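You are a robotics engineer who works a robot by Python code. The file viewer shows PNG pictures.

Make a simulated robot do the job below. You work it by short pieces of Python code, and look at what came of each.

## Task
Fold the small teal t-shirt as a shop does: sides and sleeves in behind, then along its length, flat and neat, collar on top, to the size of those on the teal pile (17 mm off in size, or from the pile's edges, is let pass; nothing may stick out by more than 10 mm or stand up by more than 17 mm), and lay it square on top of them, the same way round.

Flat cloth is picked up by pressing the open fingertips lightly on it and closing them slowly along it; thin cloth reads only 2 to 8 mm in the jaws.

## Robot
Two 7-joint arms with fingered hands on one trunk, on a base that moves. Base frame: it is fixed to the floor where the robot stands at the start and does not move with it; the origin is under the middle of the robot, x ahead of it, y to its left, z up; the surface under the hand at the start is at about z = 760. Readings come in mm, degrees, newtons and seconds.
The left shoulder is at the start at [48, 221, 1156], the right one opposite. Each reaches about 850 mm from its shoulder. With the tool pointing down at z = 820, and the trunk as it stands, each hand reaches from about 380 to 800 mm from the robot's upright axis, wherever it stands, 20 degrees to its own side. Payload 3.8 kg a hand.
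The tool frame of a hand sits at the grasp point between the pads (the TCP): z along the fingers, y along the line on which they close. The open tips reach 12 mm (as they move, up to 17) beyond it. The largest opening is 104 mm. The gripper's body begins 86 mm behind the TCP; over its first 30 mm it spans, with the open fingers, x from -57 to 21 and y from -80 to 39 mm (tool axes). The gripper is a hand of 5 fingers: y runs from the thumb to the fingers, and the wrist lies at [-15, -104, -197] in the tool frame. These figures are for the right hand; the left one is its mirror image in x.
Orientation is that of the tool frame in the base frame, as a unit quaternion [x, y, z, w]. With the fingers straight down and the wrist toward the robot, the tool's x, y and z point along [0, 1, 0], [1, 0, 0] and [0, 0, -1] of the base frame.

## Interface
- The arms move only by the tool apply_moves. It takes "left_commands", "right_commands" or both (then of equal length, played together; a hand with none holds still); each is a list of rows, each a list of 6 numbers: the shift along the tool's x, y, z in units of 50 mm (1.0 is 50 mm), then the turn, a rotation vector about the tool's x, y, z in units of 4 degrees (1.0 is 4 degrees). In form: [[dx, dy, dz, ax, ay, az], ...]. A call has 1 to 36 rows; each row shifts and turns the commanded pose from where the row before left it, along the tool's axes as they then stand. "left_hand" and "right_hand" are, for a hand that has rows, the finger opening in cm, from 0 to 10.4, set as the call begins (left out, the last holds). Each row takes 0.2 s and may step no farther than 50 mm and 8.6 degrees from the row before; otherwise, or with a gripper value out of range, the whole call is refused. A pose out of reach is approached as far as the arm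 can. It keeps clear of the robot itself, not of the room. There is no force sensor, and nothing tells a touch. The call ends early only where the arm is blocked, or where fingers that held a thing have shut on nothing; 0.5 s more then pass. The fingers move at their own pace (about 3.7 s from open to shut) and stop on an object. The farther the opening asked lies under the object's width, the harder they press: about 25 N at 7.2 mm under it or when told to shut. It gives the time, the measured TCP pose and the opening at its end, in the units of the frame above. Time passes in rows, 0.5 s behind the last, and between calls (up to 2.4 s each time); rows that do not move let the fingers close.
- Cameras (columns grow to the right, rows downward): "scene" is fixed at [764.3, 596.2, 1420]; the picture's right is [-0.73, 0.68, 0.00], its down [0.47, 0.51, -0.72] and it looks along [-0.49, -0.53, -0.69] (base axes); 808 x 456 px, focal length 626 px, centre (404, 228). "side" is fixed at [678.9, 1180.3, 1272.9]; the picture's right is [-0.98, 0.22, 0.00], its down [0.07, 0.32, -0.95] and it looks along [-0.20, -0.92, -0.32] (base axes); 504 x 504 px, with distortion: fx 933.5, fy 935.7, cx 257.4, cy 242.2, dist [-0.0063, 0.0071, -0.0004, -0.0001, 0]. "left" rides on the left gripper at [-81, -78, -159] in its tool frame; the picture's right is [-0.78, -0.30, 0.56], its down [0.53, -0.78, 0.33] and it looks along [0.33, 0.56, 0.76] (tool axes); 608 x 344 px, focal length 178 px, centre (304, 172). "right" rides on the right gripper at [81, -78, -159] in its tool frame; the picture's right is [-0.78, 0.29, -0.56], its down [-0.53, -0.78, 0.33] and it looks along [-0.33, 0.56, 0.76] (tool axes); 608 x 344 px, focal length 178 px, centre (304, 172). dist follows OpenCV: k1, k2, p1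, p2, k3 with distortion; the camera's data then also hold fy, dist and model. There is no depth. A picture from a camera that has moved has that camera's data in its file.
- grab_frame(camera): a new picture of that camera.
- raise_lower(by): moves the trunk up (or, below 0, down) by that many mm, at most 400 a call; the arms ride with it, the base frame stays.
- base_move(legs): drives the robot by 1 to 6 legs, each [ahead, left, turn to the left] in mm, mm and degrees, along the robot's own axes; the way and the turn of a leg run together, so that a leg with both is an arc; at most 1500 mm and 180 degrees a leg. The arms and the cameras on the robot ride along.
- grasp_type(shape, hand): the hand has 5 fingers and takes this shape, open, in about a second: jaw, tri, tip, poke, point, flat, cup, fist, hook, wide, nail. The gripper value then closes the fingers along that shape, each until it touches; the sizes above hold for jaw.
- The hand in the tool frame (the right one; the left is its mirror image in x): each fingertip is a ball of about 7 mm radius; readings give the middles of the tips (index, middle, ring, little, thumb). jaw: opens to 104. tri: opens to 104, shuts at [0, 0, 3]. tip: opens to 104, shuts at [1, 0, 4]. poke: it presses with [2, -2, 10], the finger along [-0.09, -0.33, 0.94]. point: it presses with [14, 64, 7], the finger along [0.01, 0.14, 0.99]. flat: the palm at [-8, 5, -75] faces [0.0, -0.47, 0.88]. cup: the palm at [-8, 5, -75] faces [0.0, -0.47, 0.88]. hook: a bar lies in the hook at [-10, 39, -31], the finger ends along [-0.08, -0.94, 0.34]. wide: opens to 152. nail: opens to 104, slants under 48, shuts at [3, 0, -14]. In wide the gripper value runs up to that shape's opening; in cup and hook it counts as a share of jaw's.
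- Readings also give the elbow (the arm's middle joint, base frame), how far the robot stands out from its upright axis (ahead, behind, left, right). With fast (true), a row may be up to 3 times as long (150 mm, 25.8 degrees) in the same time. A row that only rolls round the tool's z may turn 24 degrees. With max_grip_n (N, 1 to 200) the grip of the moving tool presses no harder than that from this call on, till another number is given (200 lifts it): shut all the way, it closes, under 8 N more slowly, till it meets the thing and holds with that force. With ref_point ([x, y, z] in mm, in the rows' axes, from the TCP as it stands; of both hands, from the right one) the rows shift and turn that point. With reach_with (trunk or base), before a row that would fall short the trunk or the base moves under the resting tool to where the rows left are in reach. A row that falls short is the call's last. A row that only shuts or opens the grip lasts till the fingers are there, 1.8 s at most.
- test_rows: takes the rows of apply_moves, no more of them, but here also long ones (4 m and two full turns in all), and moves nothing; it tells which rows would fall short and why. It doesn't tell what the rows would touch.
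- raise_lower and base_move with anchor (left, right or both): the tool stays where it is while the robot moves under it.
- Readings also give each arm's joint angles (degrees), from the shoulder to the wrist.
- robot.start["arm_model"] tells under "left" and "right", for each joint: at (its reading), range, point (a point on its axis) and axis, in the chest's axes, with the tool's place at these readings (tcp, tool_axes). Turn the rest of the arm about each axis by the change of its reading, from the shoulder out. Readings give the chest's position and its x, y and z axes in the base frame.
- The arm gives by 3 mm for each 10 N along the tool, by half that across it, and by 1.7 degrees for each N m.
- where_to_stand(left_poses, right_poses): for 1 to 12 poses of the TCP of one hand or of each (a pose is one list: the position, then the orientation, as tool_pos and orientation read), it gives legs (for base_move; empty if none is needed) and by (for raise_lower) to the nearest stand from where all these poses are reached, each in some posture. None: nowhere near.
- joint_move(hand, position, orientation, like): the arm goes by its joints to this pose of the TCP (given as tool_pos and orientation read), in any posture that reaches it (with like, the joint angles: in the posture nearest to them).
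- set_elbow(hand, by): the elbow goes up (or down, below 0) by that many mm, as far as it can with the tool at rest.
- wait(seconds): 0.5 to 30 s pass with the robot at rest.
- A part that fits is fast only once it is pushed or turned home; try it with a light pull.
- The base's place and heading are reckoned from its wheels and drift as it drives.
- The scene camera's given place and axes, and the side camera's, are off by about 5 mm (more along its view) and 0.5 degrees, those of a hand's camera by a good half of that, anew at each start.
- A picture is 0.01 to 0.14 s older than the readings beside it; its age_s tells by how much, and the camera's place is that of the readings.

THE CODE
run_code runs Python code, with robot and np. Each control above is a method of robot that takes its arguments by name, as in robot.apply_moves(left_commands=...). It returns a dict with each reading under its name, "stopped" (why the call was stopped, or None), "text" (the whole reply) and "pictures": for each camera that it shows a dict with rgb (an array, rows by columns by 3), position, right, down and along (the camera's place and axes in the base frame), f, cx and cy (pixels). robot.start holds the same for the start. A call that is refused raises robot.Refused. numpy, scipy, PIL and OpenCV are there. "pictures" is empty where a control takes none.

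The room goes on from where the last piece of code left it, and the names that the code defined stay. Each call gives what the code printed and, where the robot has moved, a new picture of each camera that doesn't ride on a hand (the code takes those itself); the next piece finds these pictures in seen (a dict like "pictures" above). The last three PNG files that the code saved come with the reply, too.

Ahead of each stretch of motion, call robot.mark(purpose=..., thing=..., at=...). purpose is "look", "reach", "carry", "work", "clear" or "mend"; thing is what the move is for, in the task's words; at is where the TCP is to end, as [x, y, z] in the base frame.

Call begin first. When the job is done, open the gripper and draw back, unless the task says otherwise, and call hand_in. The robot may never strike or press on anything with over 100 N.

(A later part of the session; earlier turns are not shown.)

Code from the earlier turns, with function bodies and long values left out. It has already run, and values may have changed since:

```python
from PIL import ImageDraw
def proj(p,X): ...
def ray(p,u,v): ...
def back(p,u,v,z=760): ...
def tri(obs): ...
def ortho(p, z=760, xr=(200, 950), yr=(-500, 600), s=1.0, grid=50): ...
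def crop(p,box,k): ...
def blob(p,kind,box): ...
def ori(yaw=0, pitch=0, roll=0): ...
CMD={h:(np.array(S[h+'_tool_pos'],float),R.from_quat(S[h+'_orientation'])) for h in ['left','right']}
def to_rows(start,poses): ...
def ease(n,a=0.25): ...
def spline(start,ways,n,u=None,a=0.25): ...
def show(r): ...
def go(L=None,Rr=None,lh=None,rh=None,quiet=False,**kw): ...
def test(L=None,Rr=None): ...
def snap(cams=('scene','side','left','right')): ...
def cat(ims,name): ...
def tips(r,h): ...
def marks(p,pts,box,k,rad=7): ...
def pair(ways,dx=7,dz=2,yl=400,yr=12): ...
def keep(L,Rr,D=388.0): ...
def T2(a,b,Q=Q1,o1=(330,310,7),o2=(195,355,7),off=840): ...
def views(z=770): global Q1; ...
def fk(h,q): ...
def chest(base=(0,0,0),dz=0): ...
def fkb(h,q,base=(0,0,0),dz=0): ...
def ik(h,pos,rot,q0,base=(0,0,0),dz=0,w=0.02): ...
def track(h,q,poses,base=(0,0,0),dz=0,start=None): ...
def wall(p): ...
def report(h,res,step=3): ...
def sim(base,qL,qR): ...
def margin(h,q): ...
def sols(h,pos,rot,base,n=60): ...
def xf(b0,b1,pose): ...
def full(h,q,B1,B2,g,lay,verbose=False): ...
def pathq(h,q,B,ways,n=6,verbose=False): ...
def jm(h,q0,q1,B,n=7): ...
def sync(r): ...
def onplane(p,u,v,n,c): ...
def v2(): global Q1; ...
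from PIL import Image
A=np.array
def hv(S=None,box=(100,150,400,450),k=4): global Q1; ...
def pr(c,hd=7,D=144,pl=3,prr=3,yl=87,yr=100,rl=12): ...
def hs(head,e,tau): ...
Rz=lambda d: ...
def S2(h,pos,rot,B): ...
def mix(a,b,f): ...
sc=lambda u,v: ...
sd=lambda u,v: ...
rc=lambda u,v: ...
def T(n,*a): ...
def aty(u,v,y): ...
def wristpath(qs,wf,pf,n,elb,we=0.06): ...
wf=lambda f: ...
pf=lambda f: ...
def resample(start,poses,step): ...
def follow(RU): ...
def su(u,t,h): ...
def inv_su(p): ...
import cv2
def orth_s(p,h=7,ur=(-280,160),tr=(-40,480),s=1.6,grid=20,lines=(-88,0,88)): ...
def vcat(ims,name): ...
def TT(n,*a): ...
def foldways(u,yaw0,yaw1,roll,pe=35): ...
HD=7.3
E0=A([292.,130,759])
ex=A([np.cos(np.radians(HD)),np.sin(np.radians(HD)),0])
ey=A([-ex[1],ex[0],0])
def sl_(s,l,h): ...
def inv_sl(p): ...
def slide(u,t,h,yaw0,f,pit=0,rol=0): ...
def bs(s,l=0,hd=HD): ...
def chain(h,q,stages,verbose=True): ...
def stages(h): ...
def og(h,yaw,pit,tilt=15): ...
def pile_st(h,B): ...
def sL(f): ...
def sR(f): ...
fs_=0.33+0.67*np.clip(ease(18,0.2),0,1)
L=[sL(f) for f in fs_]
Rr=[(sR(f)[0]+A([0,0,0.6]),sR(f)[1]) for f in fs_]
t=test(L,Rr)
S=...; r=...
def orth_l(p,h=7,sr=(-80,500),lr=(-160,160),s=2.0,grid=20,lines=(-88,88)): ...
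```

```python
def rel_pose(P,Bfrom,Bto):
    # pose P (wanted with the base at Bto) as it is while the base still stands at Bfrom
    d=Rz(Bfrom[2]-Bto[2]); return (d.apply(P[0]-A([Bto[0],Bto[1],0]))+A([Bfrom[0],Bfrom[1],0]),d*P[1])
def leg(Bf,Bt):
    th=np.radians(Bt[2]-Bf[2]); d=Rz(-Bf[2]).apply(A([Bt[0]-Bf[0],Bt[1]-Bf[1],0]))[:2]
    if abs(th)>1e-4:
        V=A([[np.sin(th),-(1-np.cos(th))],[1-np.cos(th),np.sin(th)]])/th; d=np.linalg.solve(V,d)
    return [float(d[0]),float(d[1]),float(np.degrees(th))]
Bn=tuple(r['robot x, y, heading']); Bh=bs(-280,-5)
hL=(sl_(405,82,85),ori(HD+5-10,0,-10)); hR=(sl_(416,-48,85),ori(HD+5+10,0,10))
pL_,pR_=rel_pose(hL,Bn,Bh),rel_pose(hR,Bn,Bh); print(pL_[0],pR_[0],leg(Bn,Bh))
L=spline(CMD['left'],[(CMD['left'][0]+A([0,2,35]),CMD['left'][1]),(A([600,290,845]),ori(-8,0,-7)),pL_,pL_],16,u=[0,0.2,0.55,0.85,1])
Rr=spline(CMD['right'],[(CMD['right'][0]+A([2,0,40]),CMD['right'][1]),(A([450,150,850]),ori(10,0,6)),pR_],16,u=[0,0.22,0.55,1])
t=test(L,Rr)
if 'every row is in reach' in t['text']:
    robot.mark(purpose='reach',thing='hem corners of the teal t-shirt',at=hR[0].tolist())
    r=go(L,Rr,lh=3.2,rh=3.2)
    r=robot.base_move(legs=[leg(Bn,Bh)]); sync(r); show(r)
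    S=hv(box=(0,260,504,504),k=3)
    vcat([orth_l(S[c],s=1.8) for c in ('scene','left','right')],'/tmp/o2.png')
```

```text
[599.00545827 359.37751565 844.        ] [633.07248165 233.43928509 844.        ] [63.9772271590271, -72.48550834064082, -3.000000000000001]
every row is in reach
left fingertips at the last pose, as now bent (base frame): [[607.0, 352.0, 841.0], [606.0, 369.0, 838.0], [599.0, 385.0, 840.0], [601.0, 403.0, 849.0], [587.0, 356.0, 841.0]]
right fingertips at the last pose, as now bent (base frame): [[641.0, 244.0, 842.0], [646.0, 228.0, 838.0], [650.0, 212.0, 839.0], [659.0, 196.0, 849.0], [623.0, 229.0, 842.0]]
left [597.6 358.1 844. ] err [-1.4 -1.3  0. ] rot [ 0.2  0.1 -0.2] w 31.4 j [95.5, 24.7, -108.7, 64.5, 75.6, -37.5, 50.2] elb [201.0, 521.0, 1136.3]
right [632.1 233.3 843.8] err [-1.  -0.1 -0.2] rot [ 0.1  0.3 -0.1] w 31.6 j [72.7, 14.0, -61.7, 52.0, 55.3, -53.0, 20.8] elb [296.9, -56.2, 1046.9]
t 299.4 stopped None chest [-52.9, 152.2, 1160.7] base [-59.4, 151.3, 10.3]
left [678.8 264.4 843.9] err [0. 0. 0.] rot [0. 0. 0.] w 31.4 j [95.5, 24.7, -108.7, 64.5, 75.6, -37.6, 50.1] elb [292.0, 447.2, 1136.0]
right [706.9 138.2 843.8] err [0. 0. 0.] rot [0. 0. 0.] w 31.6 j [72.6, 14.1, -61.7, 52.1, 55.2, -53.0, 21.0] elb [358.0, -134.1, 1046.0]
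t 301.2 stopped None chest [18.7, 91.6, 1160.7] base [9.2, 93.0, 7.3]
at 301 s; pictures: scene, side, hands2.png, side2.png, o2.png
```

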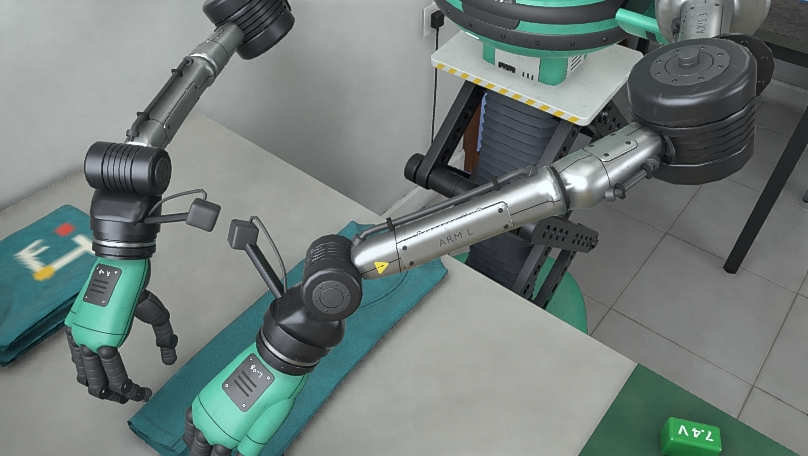

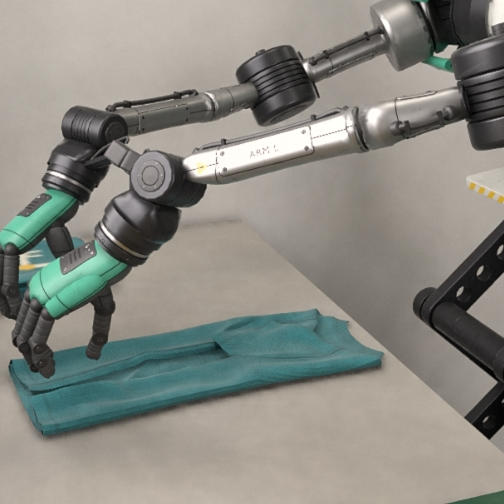

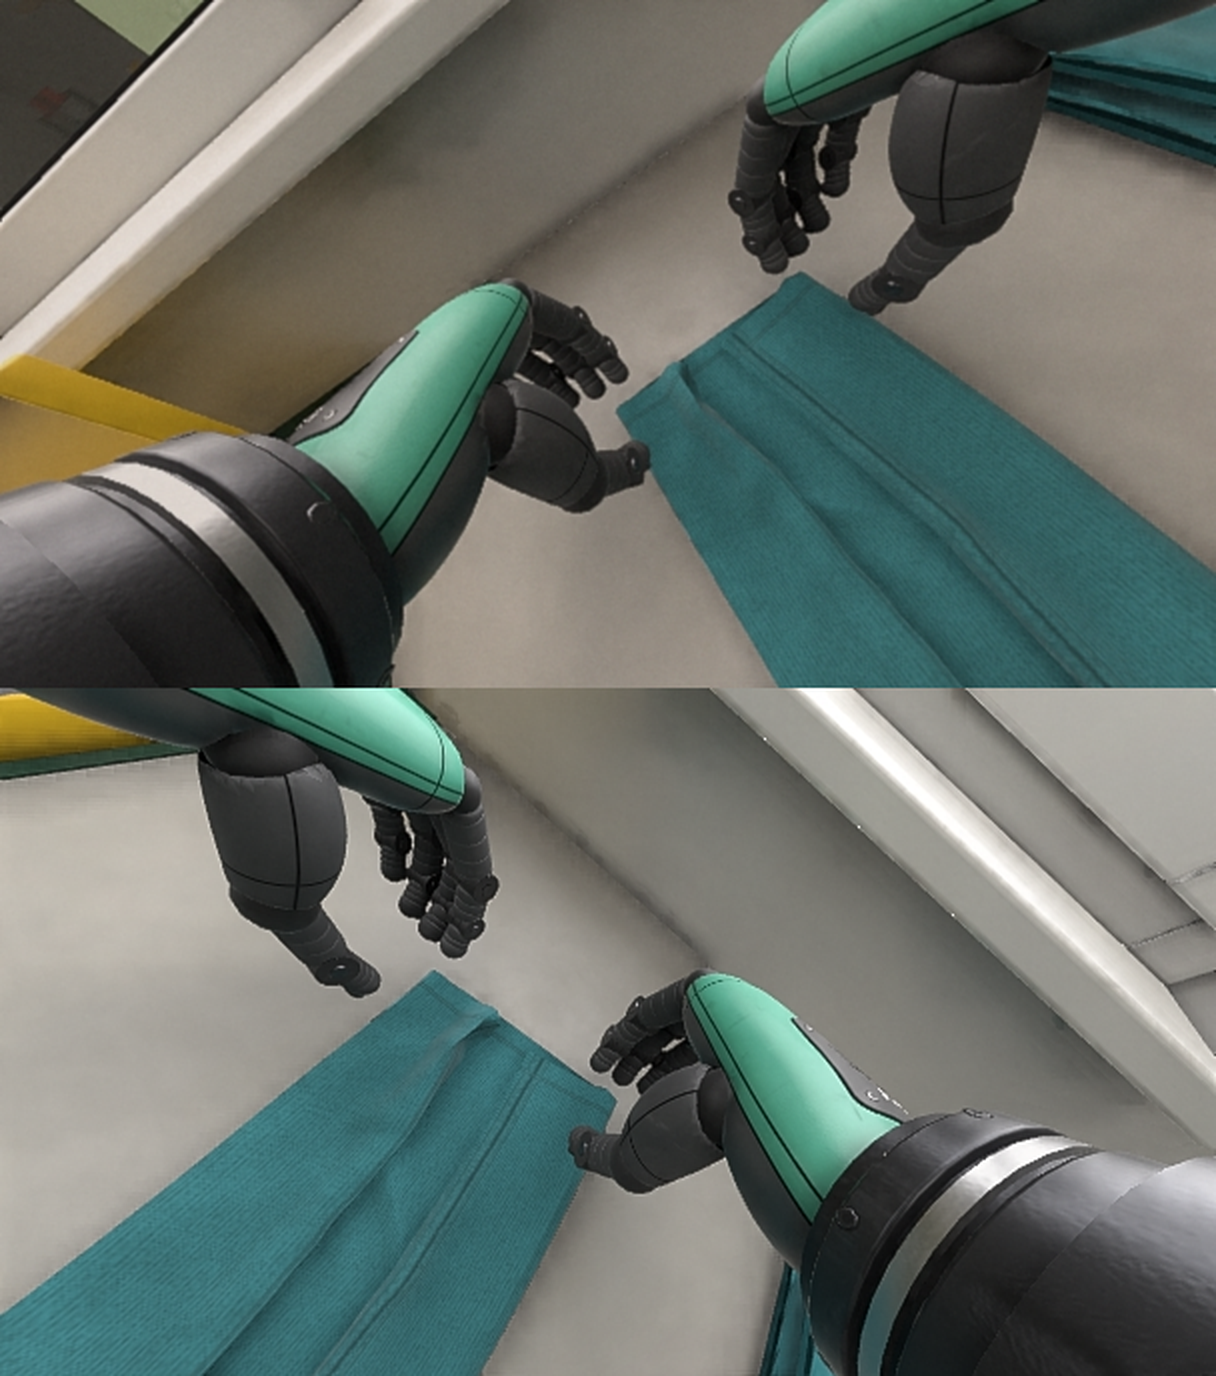

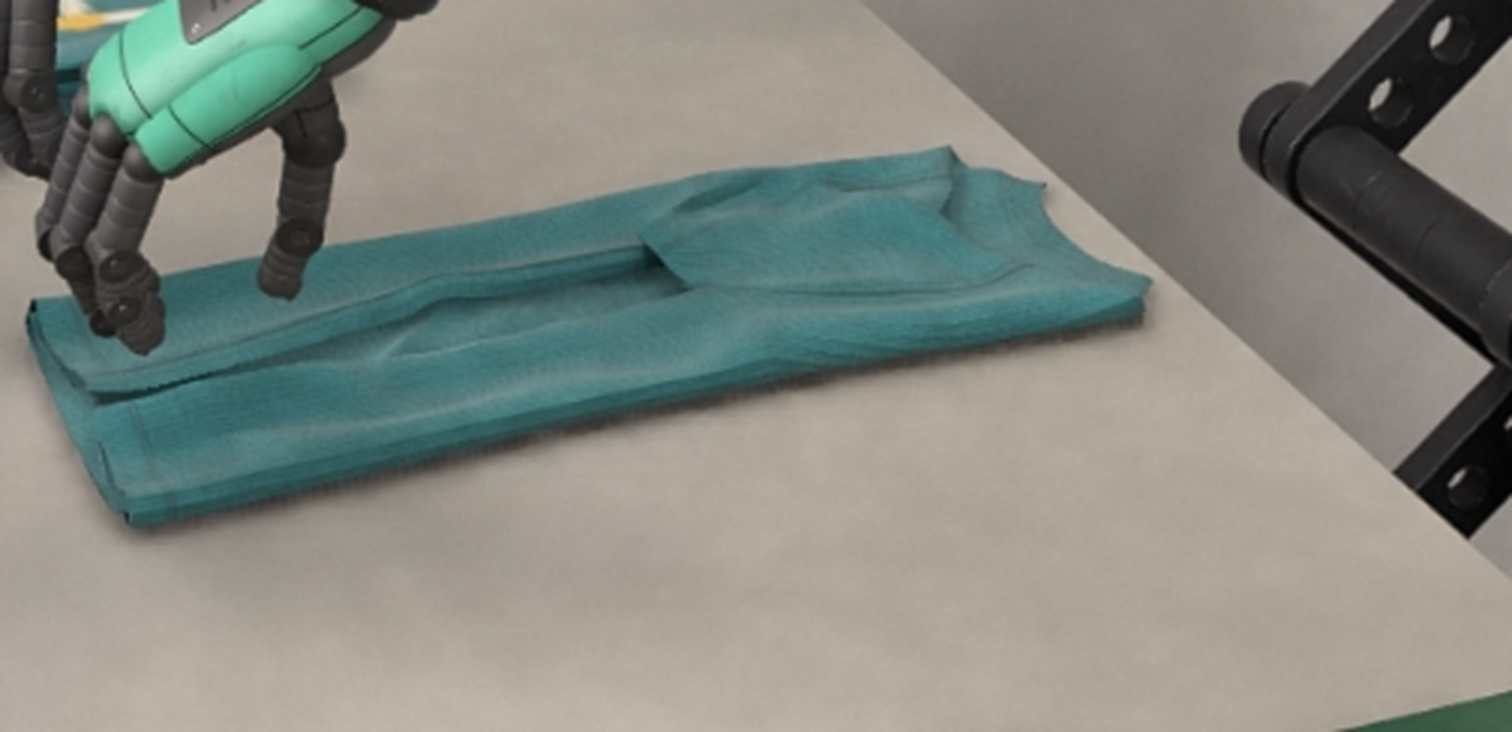

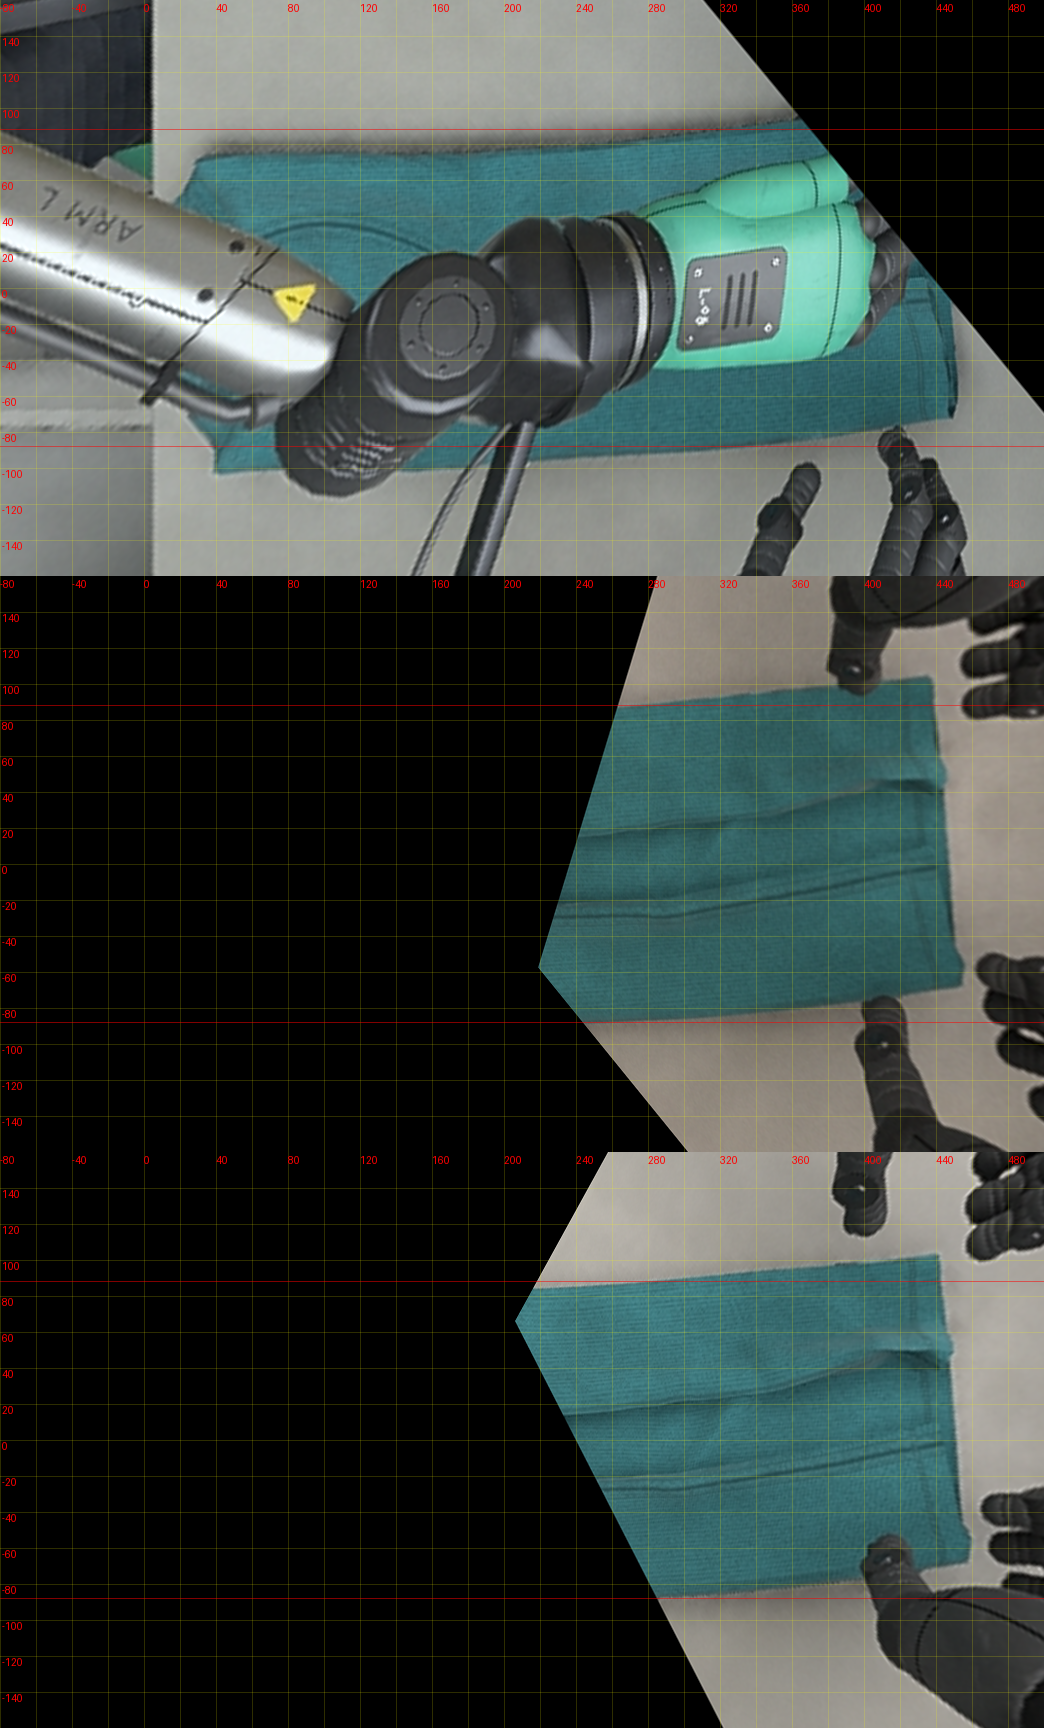

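```python
oL=ori(HD+5.5-10,3,-10); oR=ori(HD+5.5+10,3,10)
L=spline(CMD['left'],[(sl_(408,80,40),oL),(sl_(408,80,14.5),oL)],6); Rr=spline(CMD['right'],[(sl_(420,-47,40),oR),(sl_(420,-47,14.5),oR)],6)
t=test(L,Rr)
if 'every row is in reach' in t['text']:
    robot.mark(purpose='reach',thing='hem corners of the teal t-shirt',at=Rr[-1][0].tolist())
    r=go(L,Rr)
    S=hv(box=(0,300,200,470),k=6)
    print([inv_sl(x) for x in tips(r,'left')],[inv_sl(x) for x in tips(r,'right')])
```

```text
every row is in reach
left fingertips at the last pose, as now bent (base frame): [[710.0, 256.0, 772.0], [710.0, 272.0, 769.0], [709.0, 290.0, 770.0], [710.0, 306.0, 780.0], [663.0, 259.0, 770.0]]
right fingertips at the last pose, as now bent (base frame): [[734.0, 151.0, 772.0], [740.0, 136.0, 769.0], [747.0, 120.0, 770.0], [754.0, 105.0, 779.0], [693.0, 128.0, 769.0]]
left [686.2 261.  775.4] err [-0.3 -0.2  1.9] rot [ 0.1  0.2 -0.1] w 31.6 j [87.1, 20.2, -109.3, 56.2, 67.0, -29.5, 55.5] elb [295.1, 425.1, 1095.0]
right [714.5 136.9 776.2] err [-0.1  0.2  2.7] rot [ 0.1 -0.1  0.1] w 31.9 j [67.7, 9.9, -61.2, 41.9, 54.4, -41.0, 14.8] elb [348.0, -114.0, 1023.1]
t 302.9 stopped None chest [17.5, 90.9, 1160.9] base [9.1, 93.1, 7.3]
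[[429.9, 72.1, 14.4], [431.3, 88.5, 11.4], [433.9, 105.7, 12.3], [437.4, 121.0, 22.0], [383.2, 81.1, 12.3]] [[440.4, -34.4, 15.6], [444.9, -50.7, 12.0], [449.9, -67.3, 14.0], [455.5, -82.5, 22.9], [396.4, -52.3, 12.6]]
at 303 s; pictures: scene, side, hands2.png, side2.png
```

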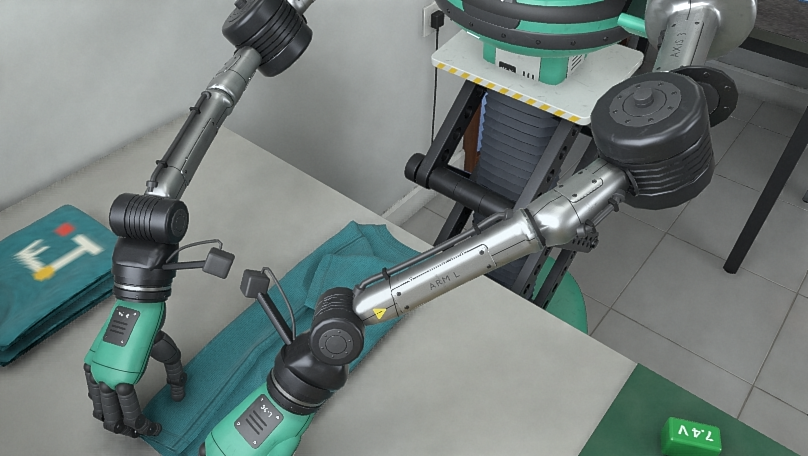

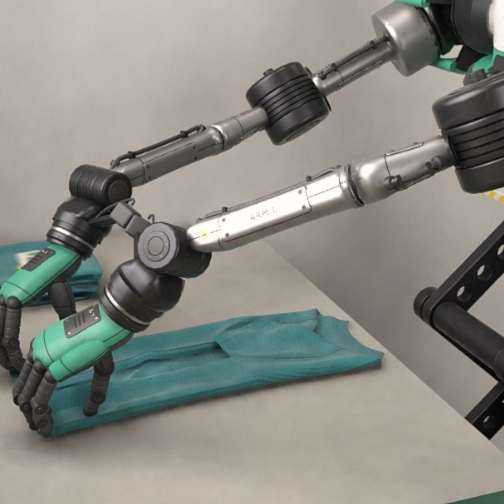

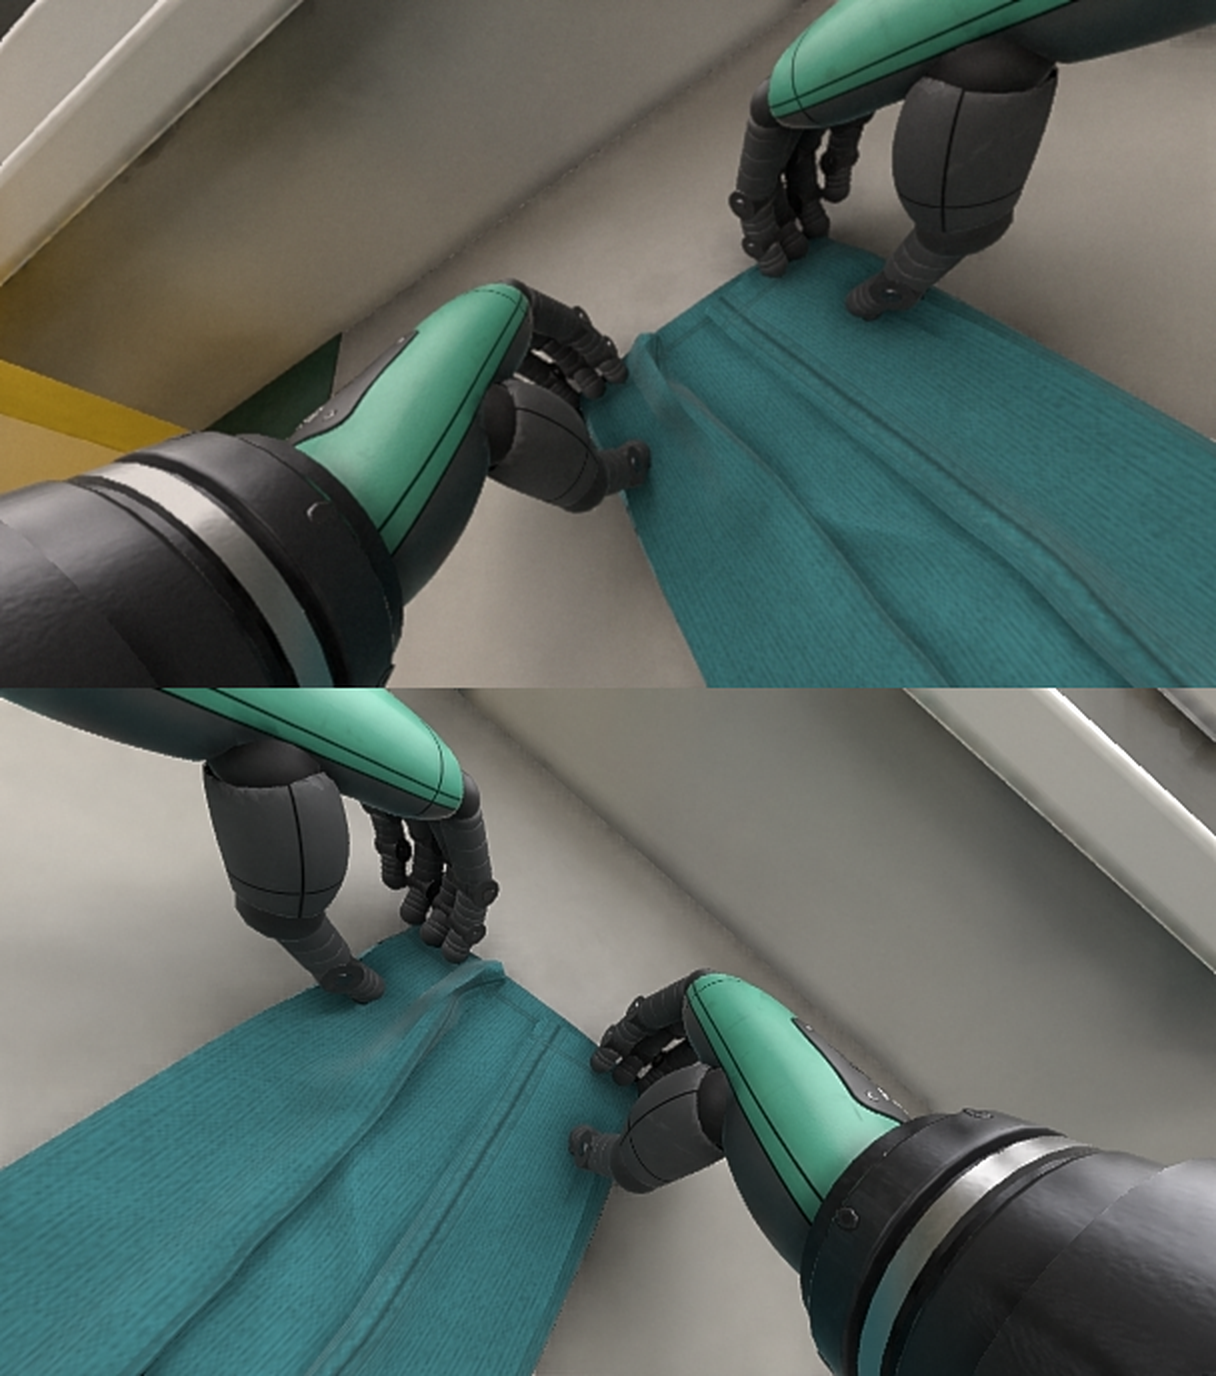

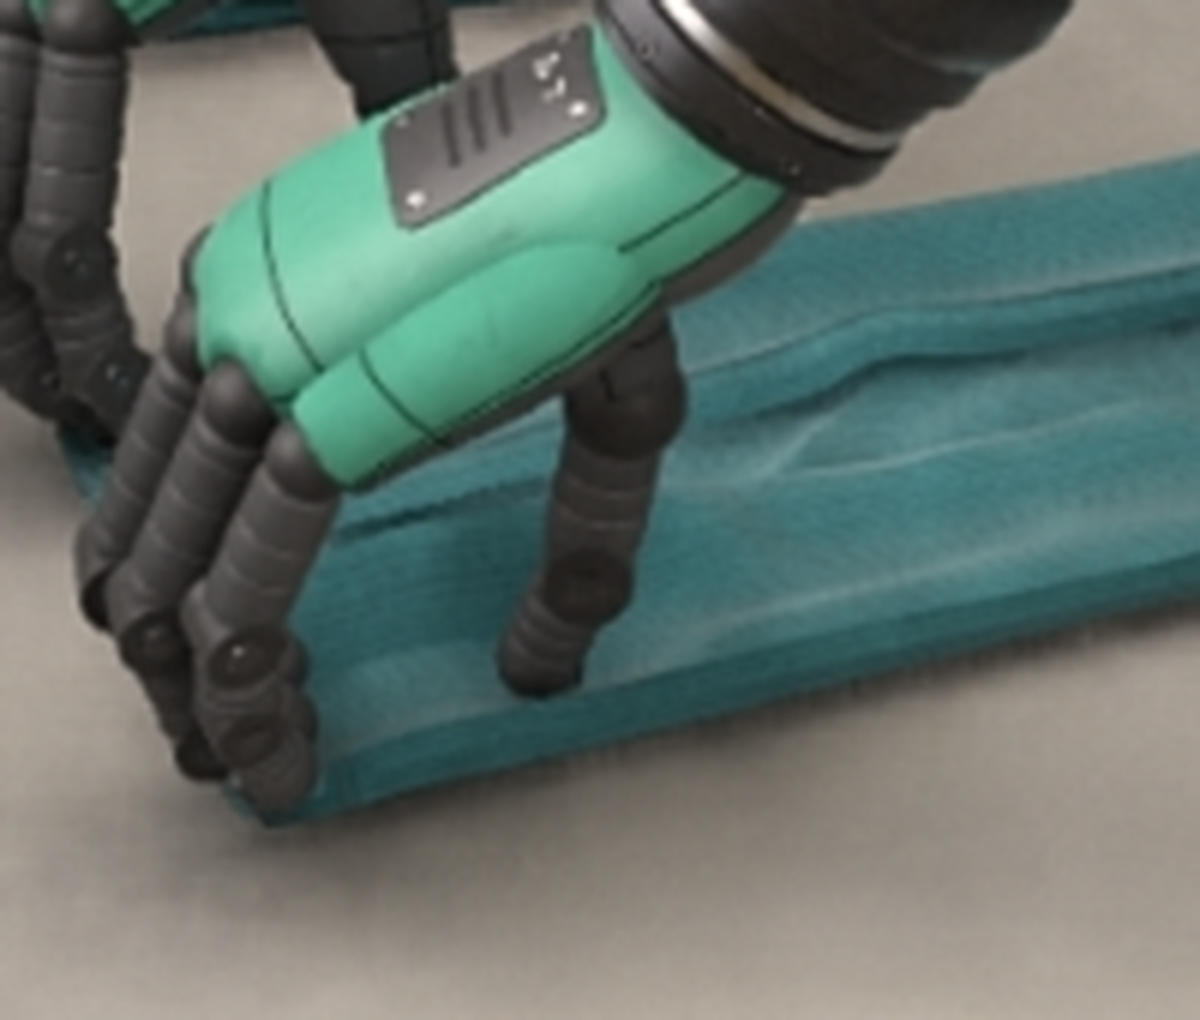

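```python
dzL=A([0,0,-1.0]); dzR=A([0,0,-0.4])
r=go([(CMD['left'][0]+dzL,CMD['left'][1])]*8,[(CMD['right'][0]+dzR,CMD['right'][1])]*8,lh=0,rh=0)
oL1=ori(HD+3-10,8,-10); oR1=ori(HD+3+10,8,10)
L=spline(CMD['left'],[(sl_(408,77,40),ori(HD+5-10,5,-10)),(sl_(403,70,80),oL1)],6); Rr=spline(CMD['right'],[(sl_(419,-50,40),ori(HD+5+10,5,10)),(sl_(410,-58,80),oR1)],6)
robot.mark(purpose='work',thing='length fold of the teal t-shirt',at=sl_(65,-75,45).tolist())
r=go(L,Rr)
S=hv(box=(0,260,420,470),k=3)
```

```text
left [686.3 260.3 775.5] err [-0.2 -0.9  3. ] rot [ 0.  -0.2 -0.1] w 0.0 j [87.1, 20.2, -109.3, 56.4, 66.2, -29.3, 56.3] elb [295.1, 425.1, 1095.0]
right [714.2 137.5 777.3] err [-0.4  0.8  4.2] rot [ 0.2 -0.2  0.1] w 0.0 j [67.8, 9.9, -61.2, 42.0, 54.4, -41.1, 14.9] elb [348.0, -114.0, 1023.1]
t 304.9 stopped None chest [17.2, 91.0, 1160.7] base [9.1, 93.1, 7.3]
left [683.4 250.9 838.8] err [ 0.6  0.3 -0.2] rot [-0.   0.1  0.1] w 0.0 j [94.0, 26.4, -109.1, 70.3, 57.1, -32.5, 65.9] elb [287.1, 455.0, 1127.9]
right [706.2 124.3 839.1] err [ 0.2 -0.3  0.1] rot [-0.1  0.2 -0.1] w 0.0 j [67.1, 21.4, -62.0, 65.1, 44.8, -47.0, 32.7] elb [344.0, -173.0, 1024.9]
t 306.8 stopped None chest [19.3, 91.2, 1160.2] base [9.1, 93.1, 7.4]
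at 307 s; pictures: scene, side, hands2.png, side2.png
```

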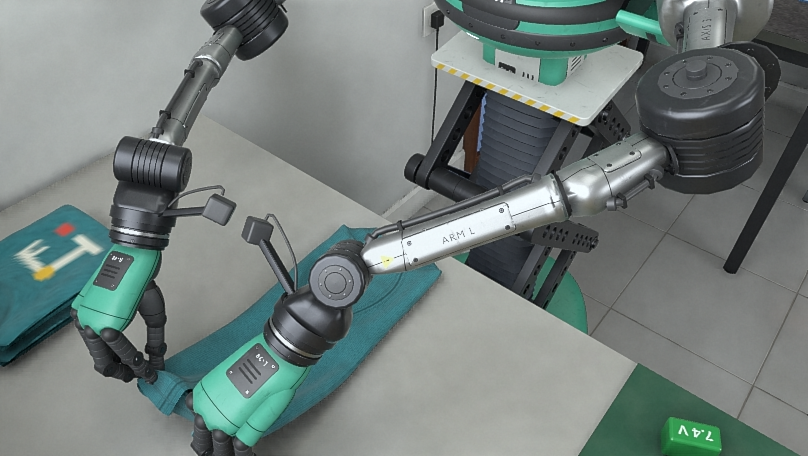

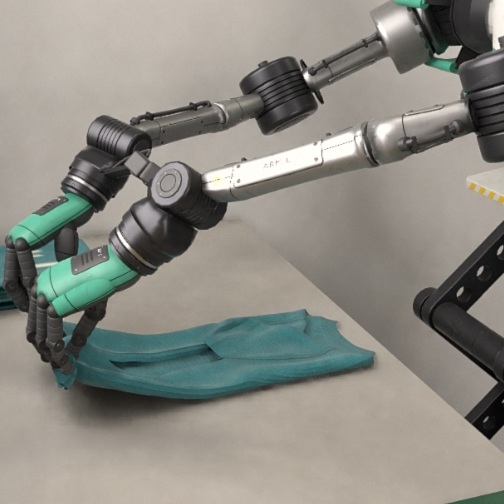

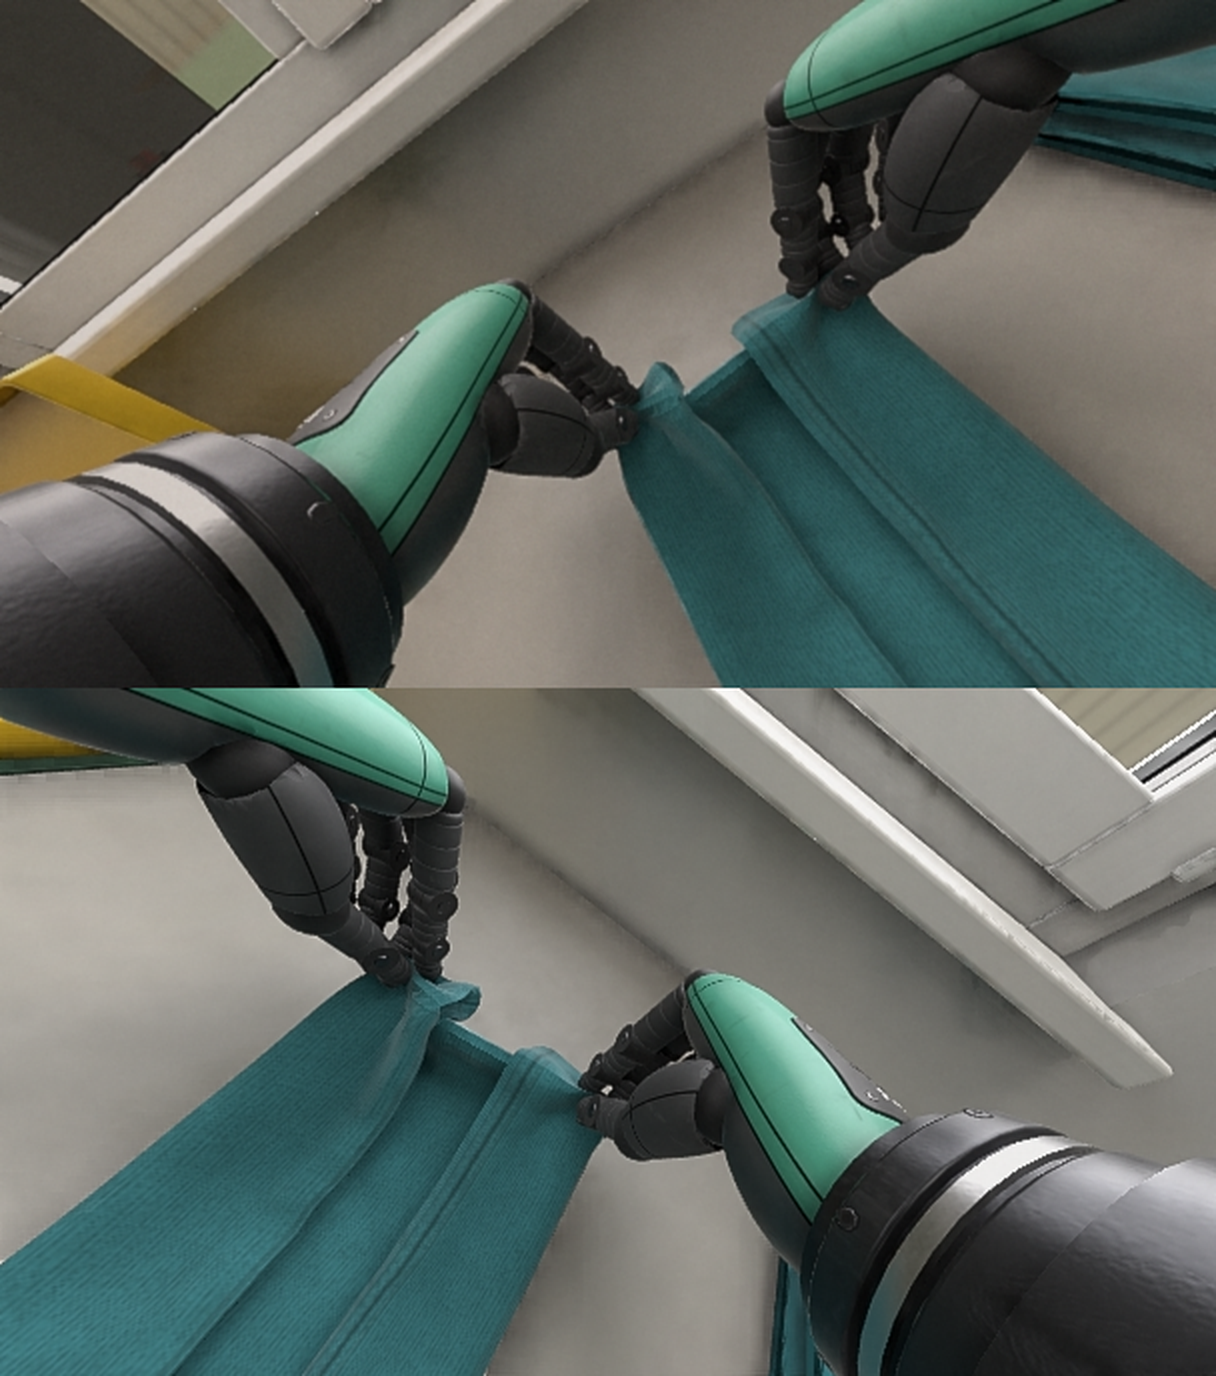

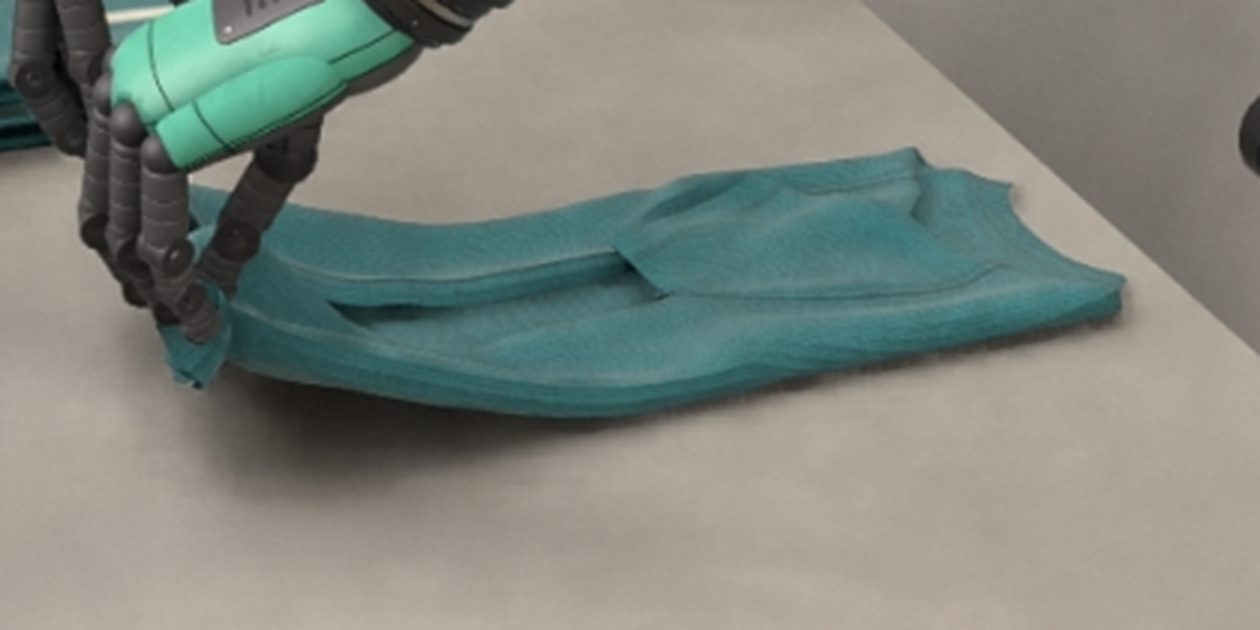

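```python
vcat([orth_l(S[c],s=1.8,lines=(-101,75)) for c in ('scene','side','right')],'/tmp/o2.png')
```

```text
at 307 s; pictures: o2.png
```

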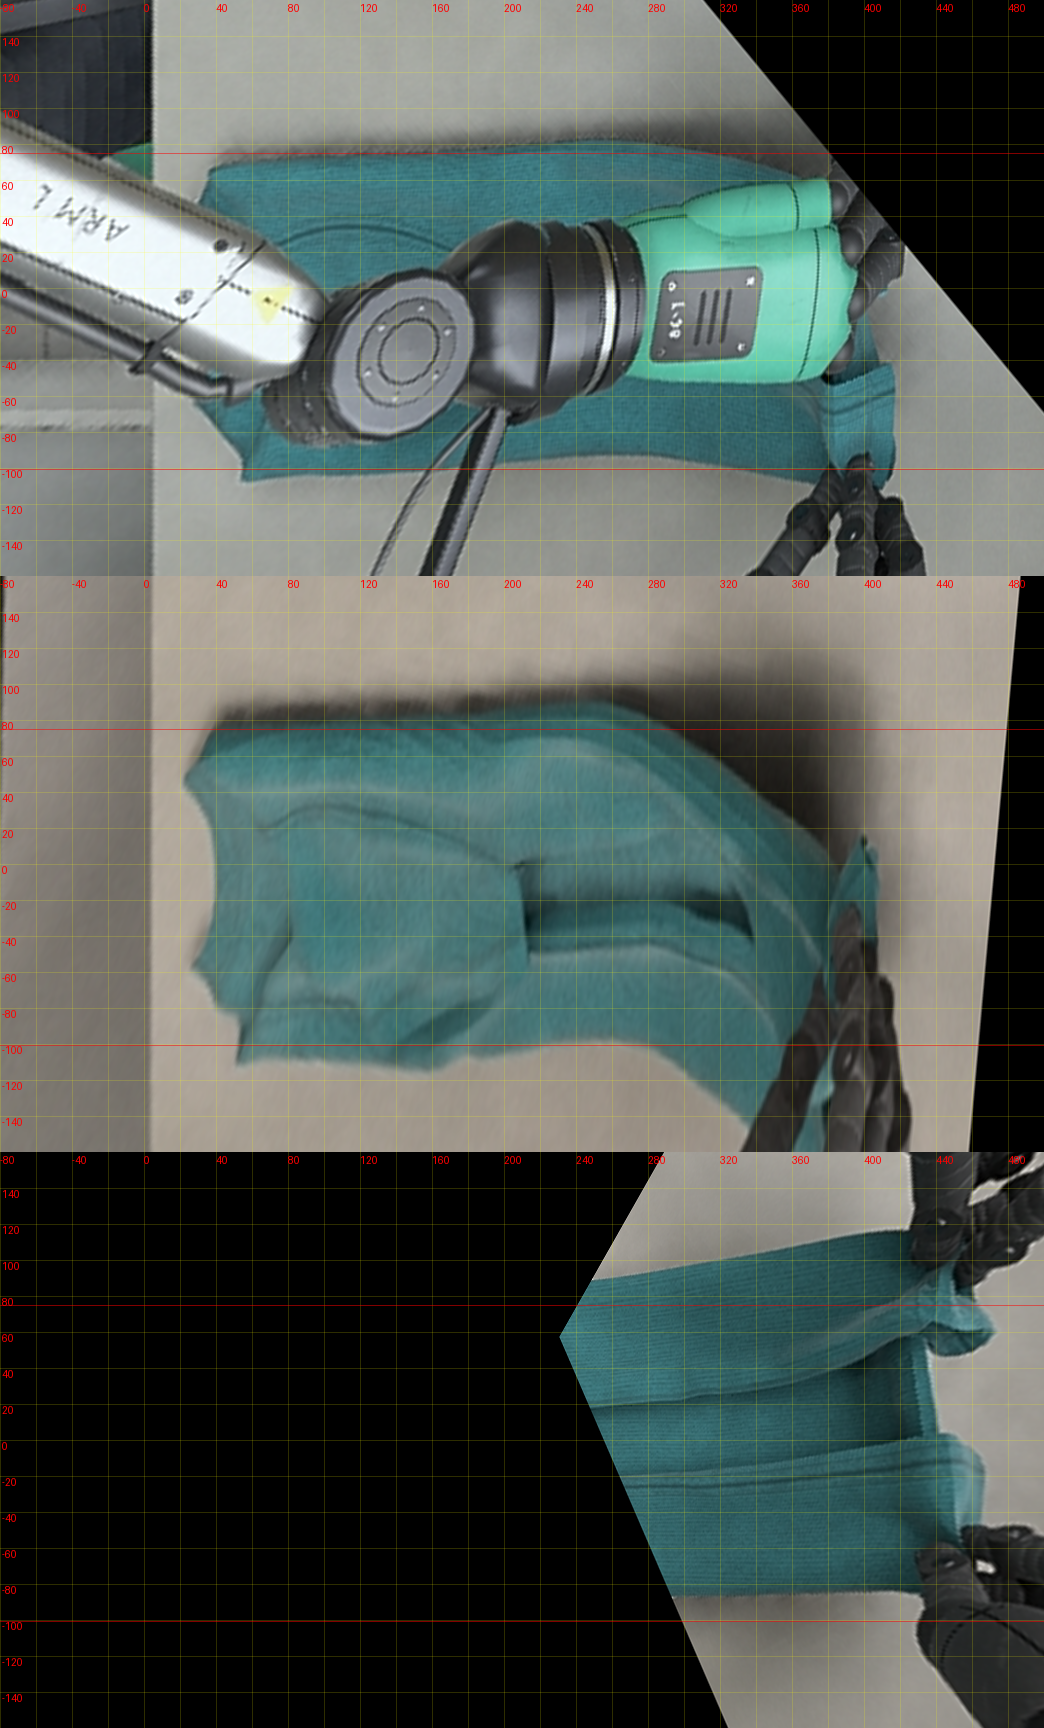

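```python
HK=11.5; K0=sl_(26,-21,0); kx=A([np.cos(np.radians(HK)),np.sin(np.radians(HK)),0]); ky=A([-kx[1],kx[0],0])
def sk(a,b,h): return K0+kx*a+ky*b+A([0,0,h])
def inv_sk(p): d=A(p)-K0; return [round(float(x),1) for x in (d@kx,d@ky,d[2])]
print(inv_sk(CMD['left'][0]),inv_sk(CMD['right'][0]))
def oh(h,p,ti=10,ro=10): sg=1 if h=='left' else -1; return ori(HK-sg*ti,p,-sg*ro)
def two(ws,n,u=None,a=0.25,b=64):
    return (spline(CMD['left'],[(sk(a_,b,h_),oh('left',p_)) for a_,h_,p_ in ws],n,u=u,a=a),spline(CMD['right'],[(sk(a_,-b,h_),oh('right',p_)) for a_,h_,p_ in ws],n,u=u,a=a))
L,Rr=two([(343,122,14),(288,157,20)],9)
t=test(L,Rr)
if 'every row is in reach' in t['text']:
    r=go(L,Rr)
    S1=snap()
    Bn=tuple(r['robot x, y, heading']); Bt=(Bn[0]-150*kx[0],Bn[1]-150*kx[1],Bn[2]); print(leg(Bn,Bt))
    r=robot.base_move(legs=[leg(Bn,Bt)]); sync(r); show(r)
    S=hv(box=(0,160,420,470),k=3)
    print(inv_sk(CMD['left'][0]),inv_sk(CMD['right'][0]))
    crop(S1['side'],(0,160,420,470),3).save('/tmp/c.png')
```

```text
[382.7, 63.1, 80.0] [380.3, -65.0, 80.0]
every row is in reach
left fingertips at the last pose, as now bent (base frame): [[599.0, 226.0, 915.0], [597.0, 243.0, 913.0], [590.0, 260.0, 910.0], [587.0, 277.0, 920.0], [586.0, 231.0, 911.0]]
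right fingertips at the last pose, as now bent (base frame): [[620.0, 116.0, 914.0], [626.0, 98.0, 913.0], [626.0, 81.0, 911.0], [629.0, 64.0, 921.0], [609.0, 106.0, 910.0]]
left [590.  232.6 915.6] err [ 0.1 -0.  -0.4] rot [-0.1  0.2 -0.1] w 0.0 j [97.1, 43.7, -105.5, 109.2, 24.5, -51.8, 95.2] elb [235.1, 525.0, 1147.0]
right [615.1 106.9 915.9] err [-0.3 -0.3 -0.1] rot [-0.1 -0.2  0.2] w 0.0 j [56.3, 39.6, -56.9, 105.7, 26.1, -54.1, 53.5] elb [297.8, -263.9, 1011.1]
t 309.1 stopped None chest [18.6, 91.3, 1161.8] base [9.1, 93.1, 7.4]
[-149.6161174396416, -10.724616649902886, 0.0]
left [442.1 202.  916.9] err [0. 0. 0.] rot [0. 0. 0.] w 0.0 j [97.1, 43.7, -105.5, 109.1, 24.6, -51.7, 95.1] elb [88.0, 495.1, 1148.1]
right [467.   76.4 916.9] err [0. 0. 0.] rot [0. 0. 0.] w 0.0 j [56.4, 39.6, -56.9, 105.6, 26.3, -54.1, 53.4] elb [150.9, -293.8, 1010.9]
t 311.1 stopped None chest [-130.3, 61.2, 1162.0] base [-140.0, 64.7, 7.3]
[137.0, 63.5, 157.9] [136.4, -64.6, 157.9]
at 312 s; pictures: scene, side, hands2.png, side2.png, c.png
```

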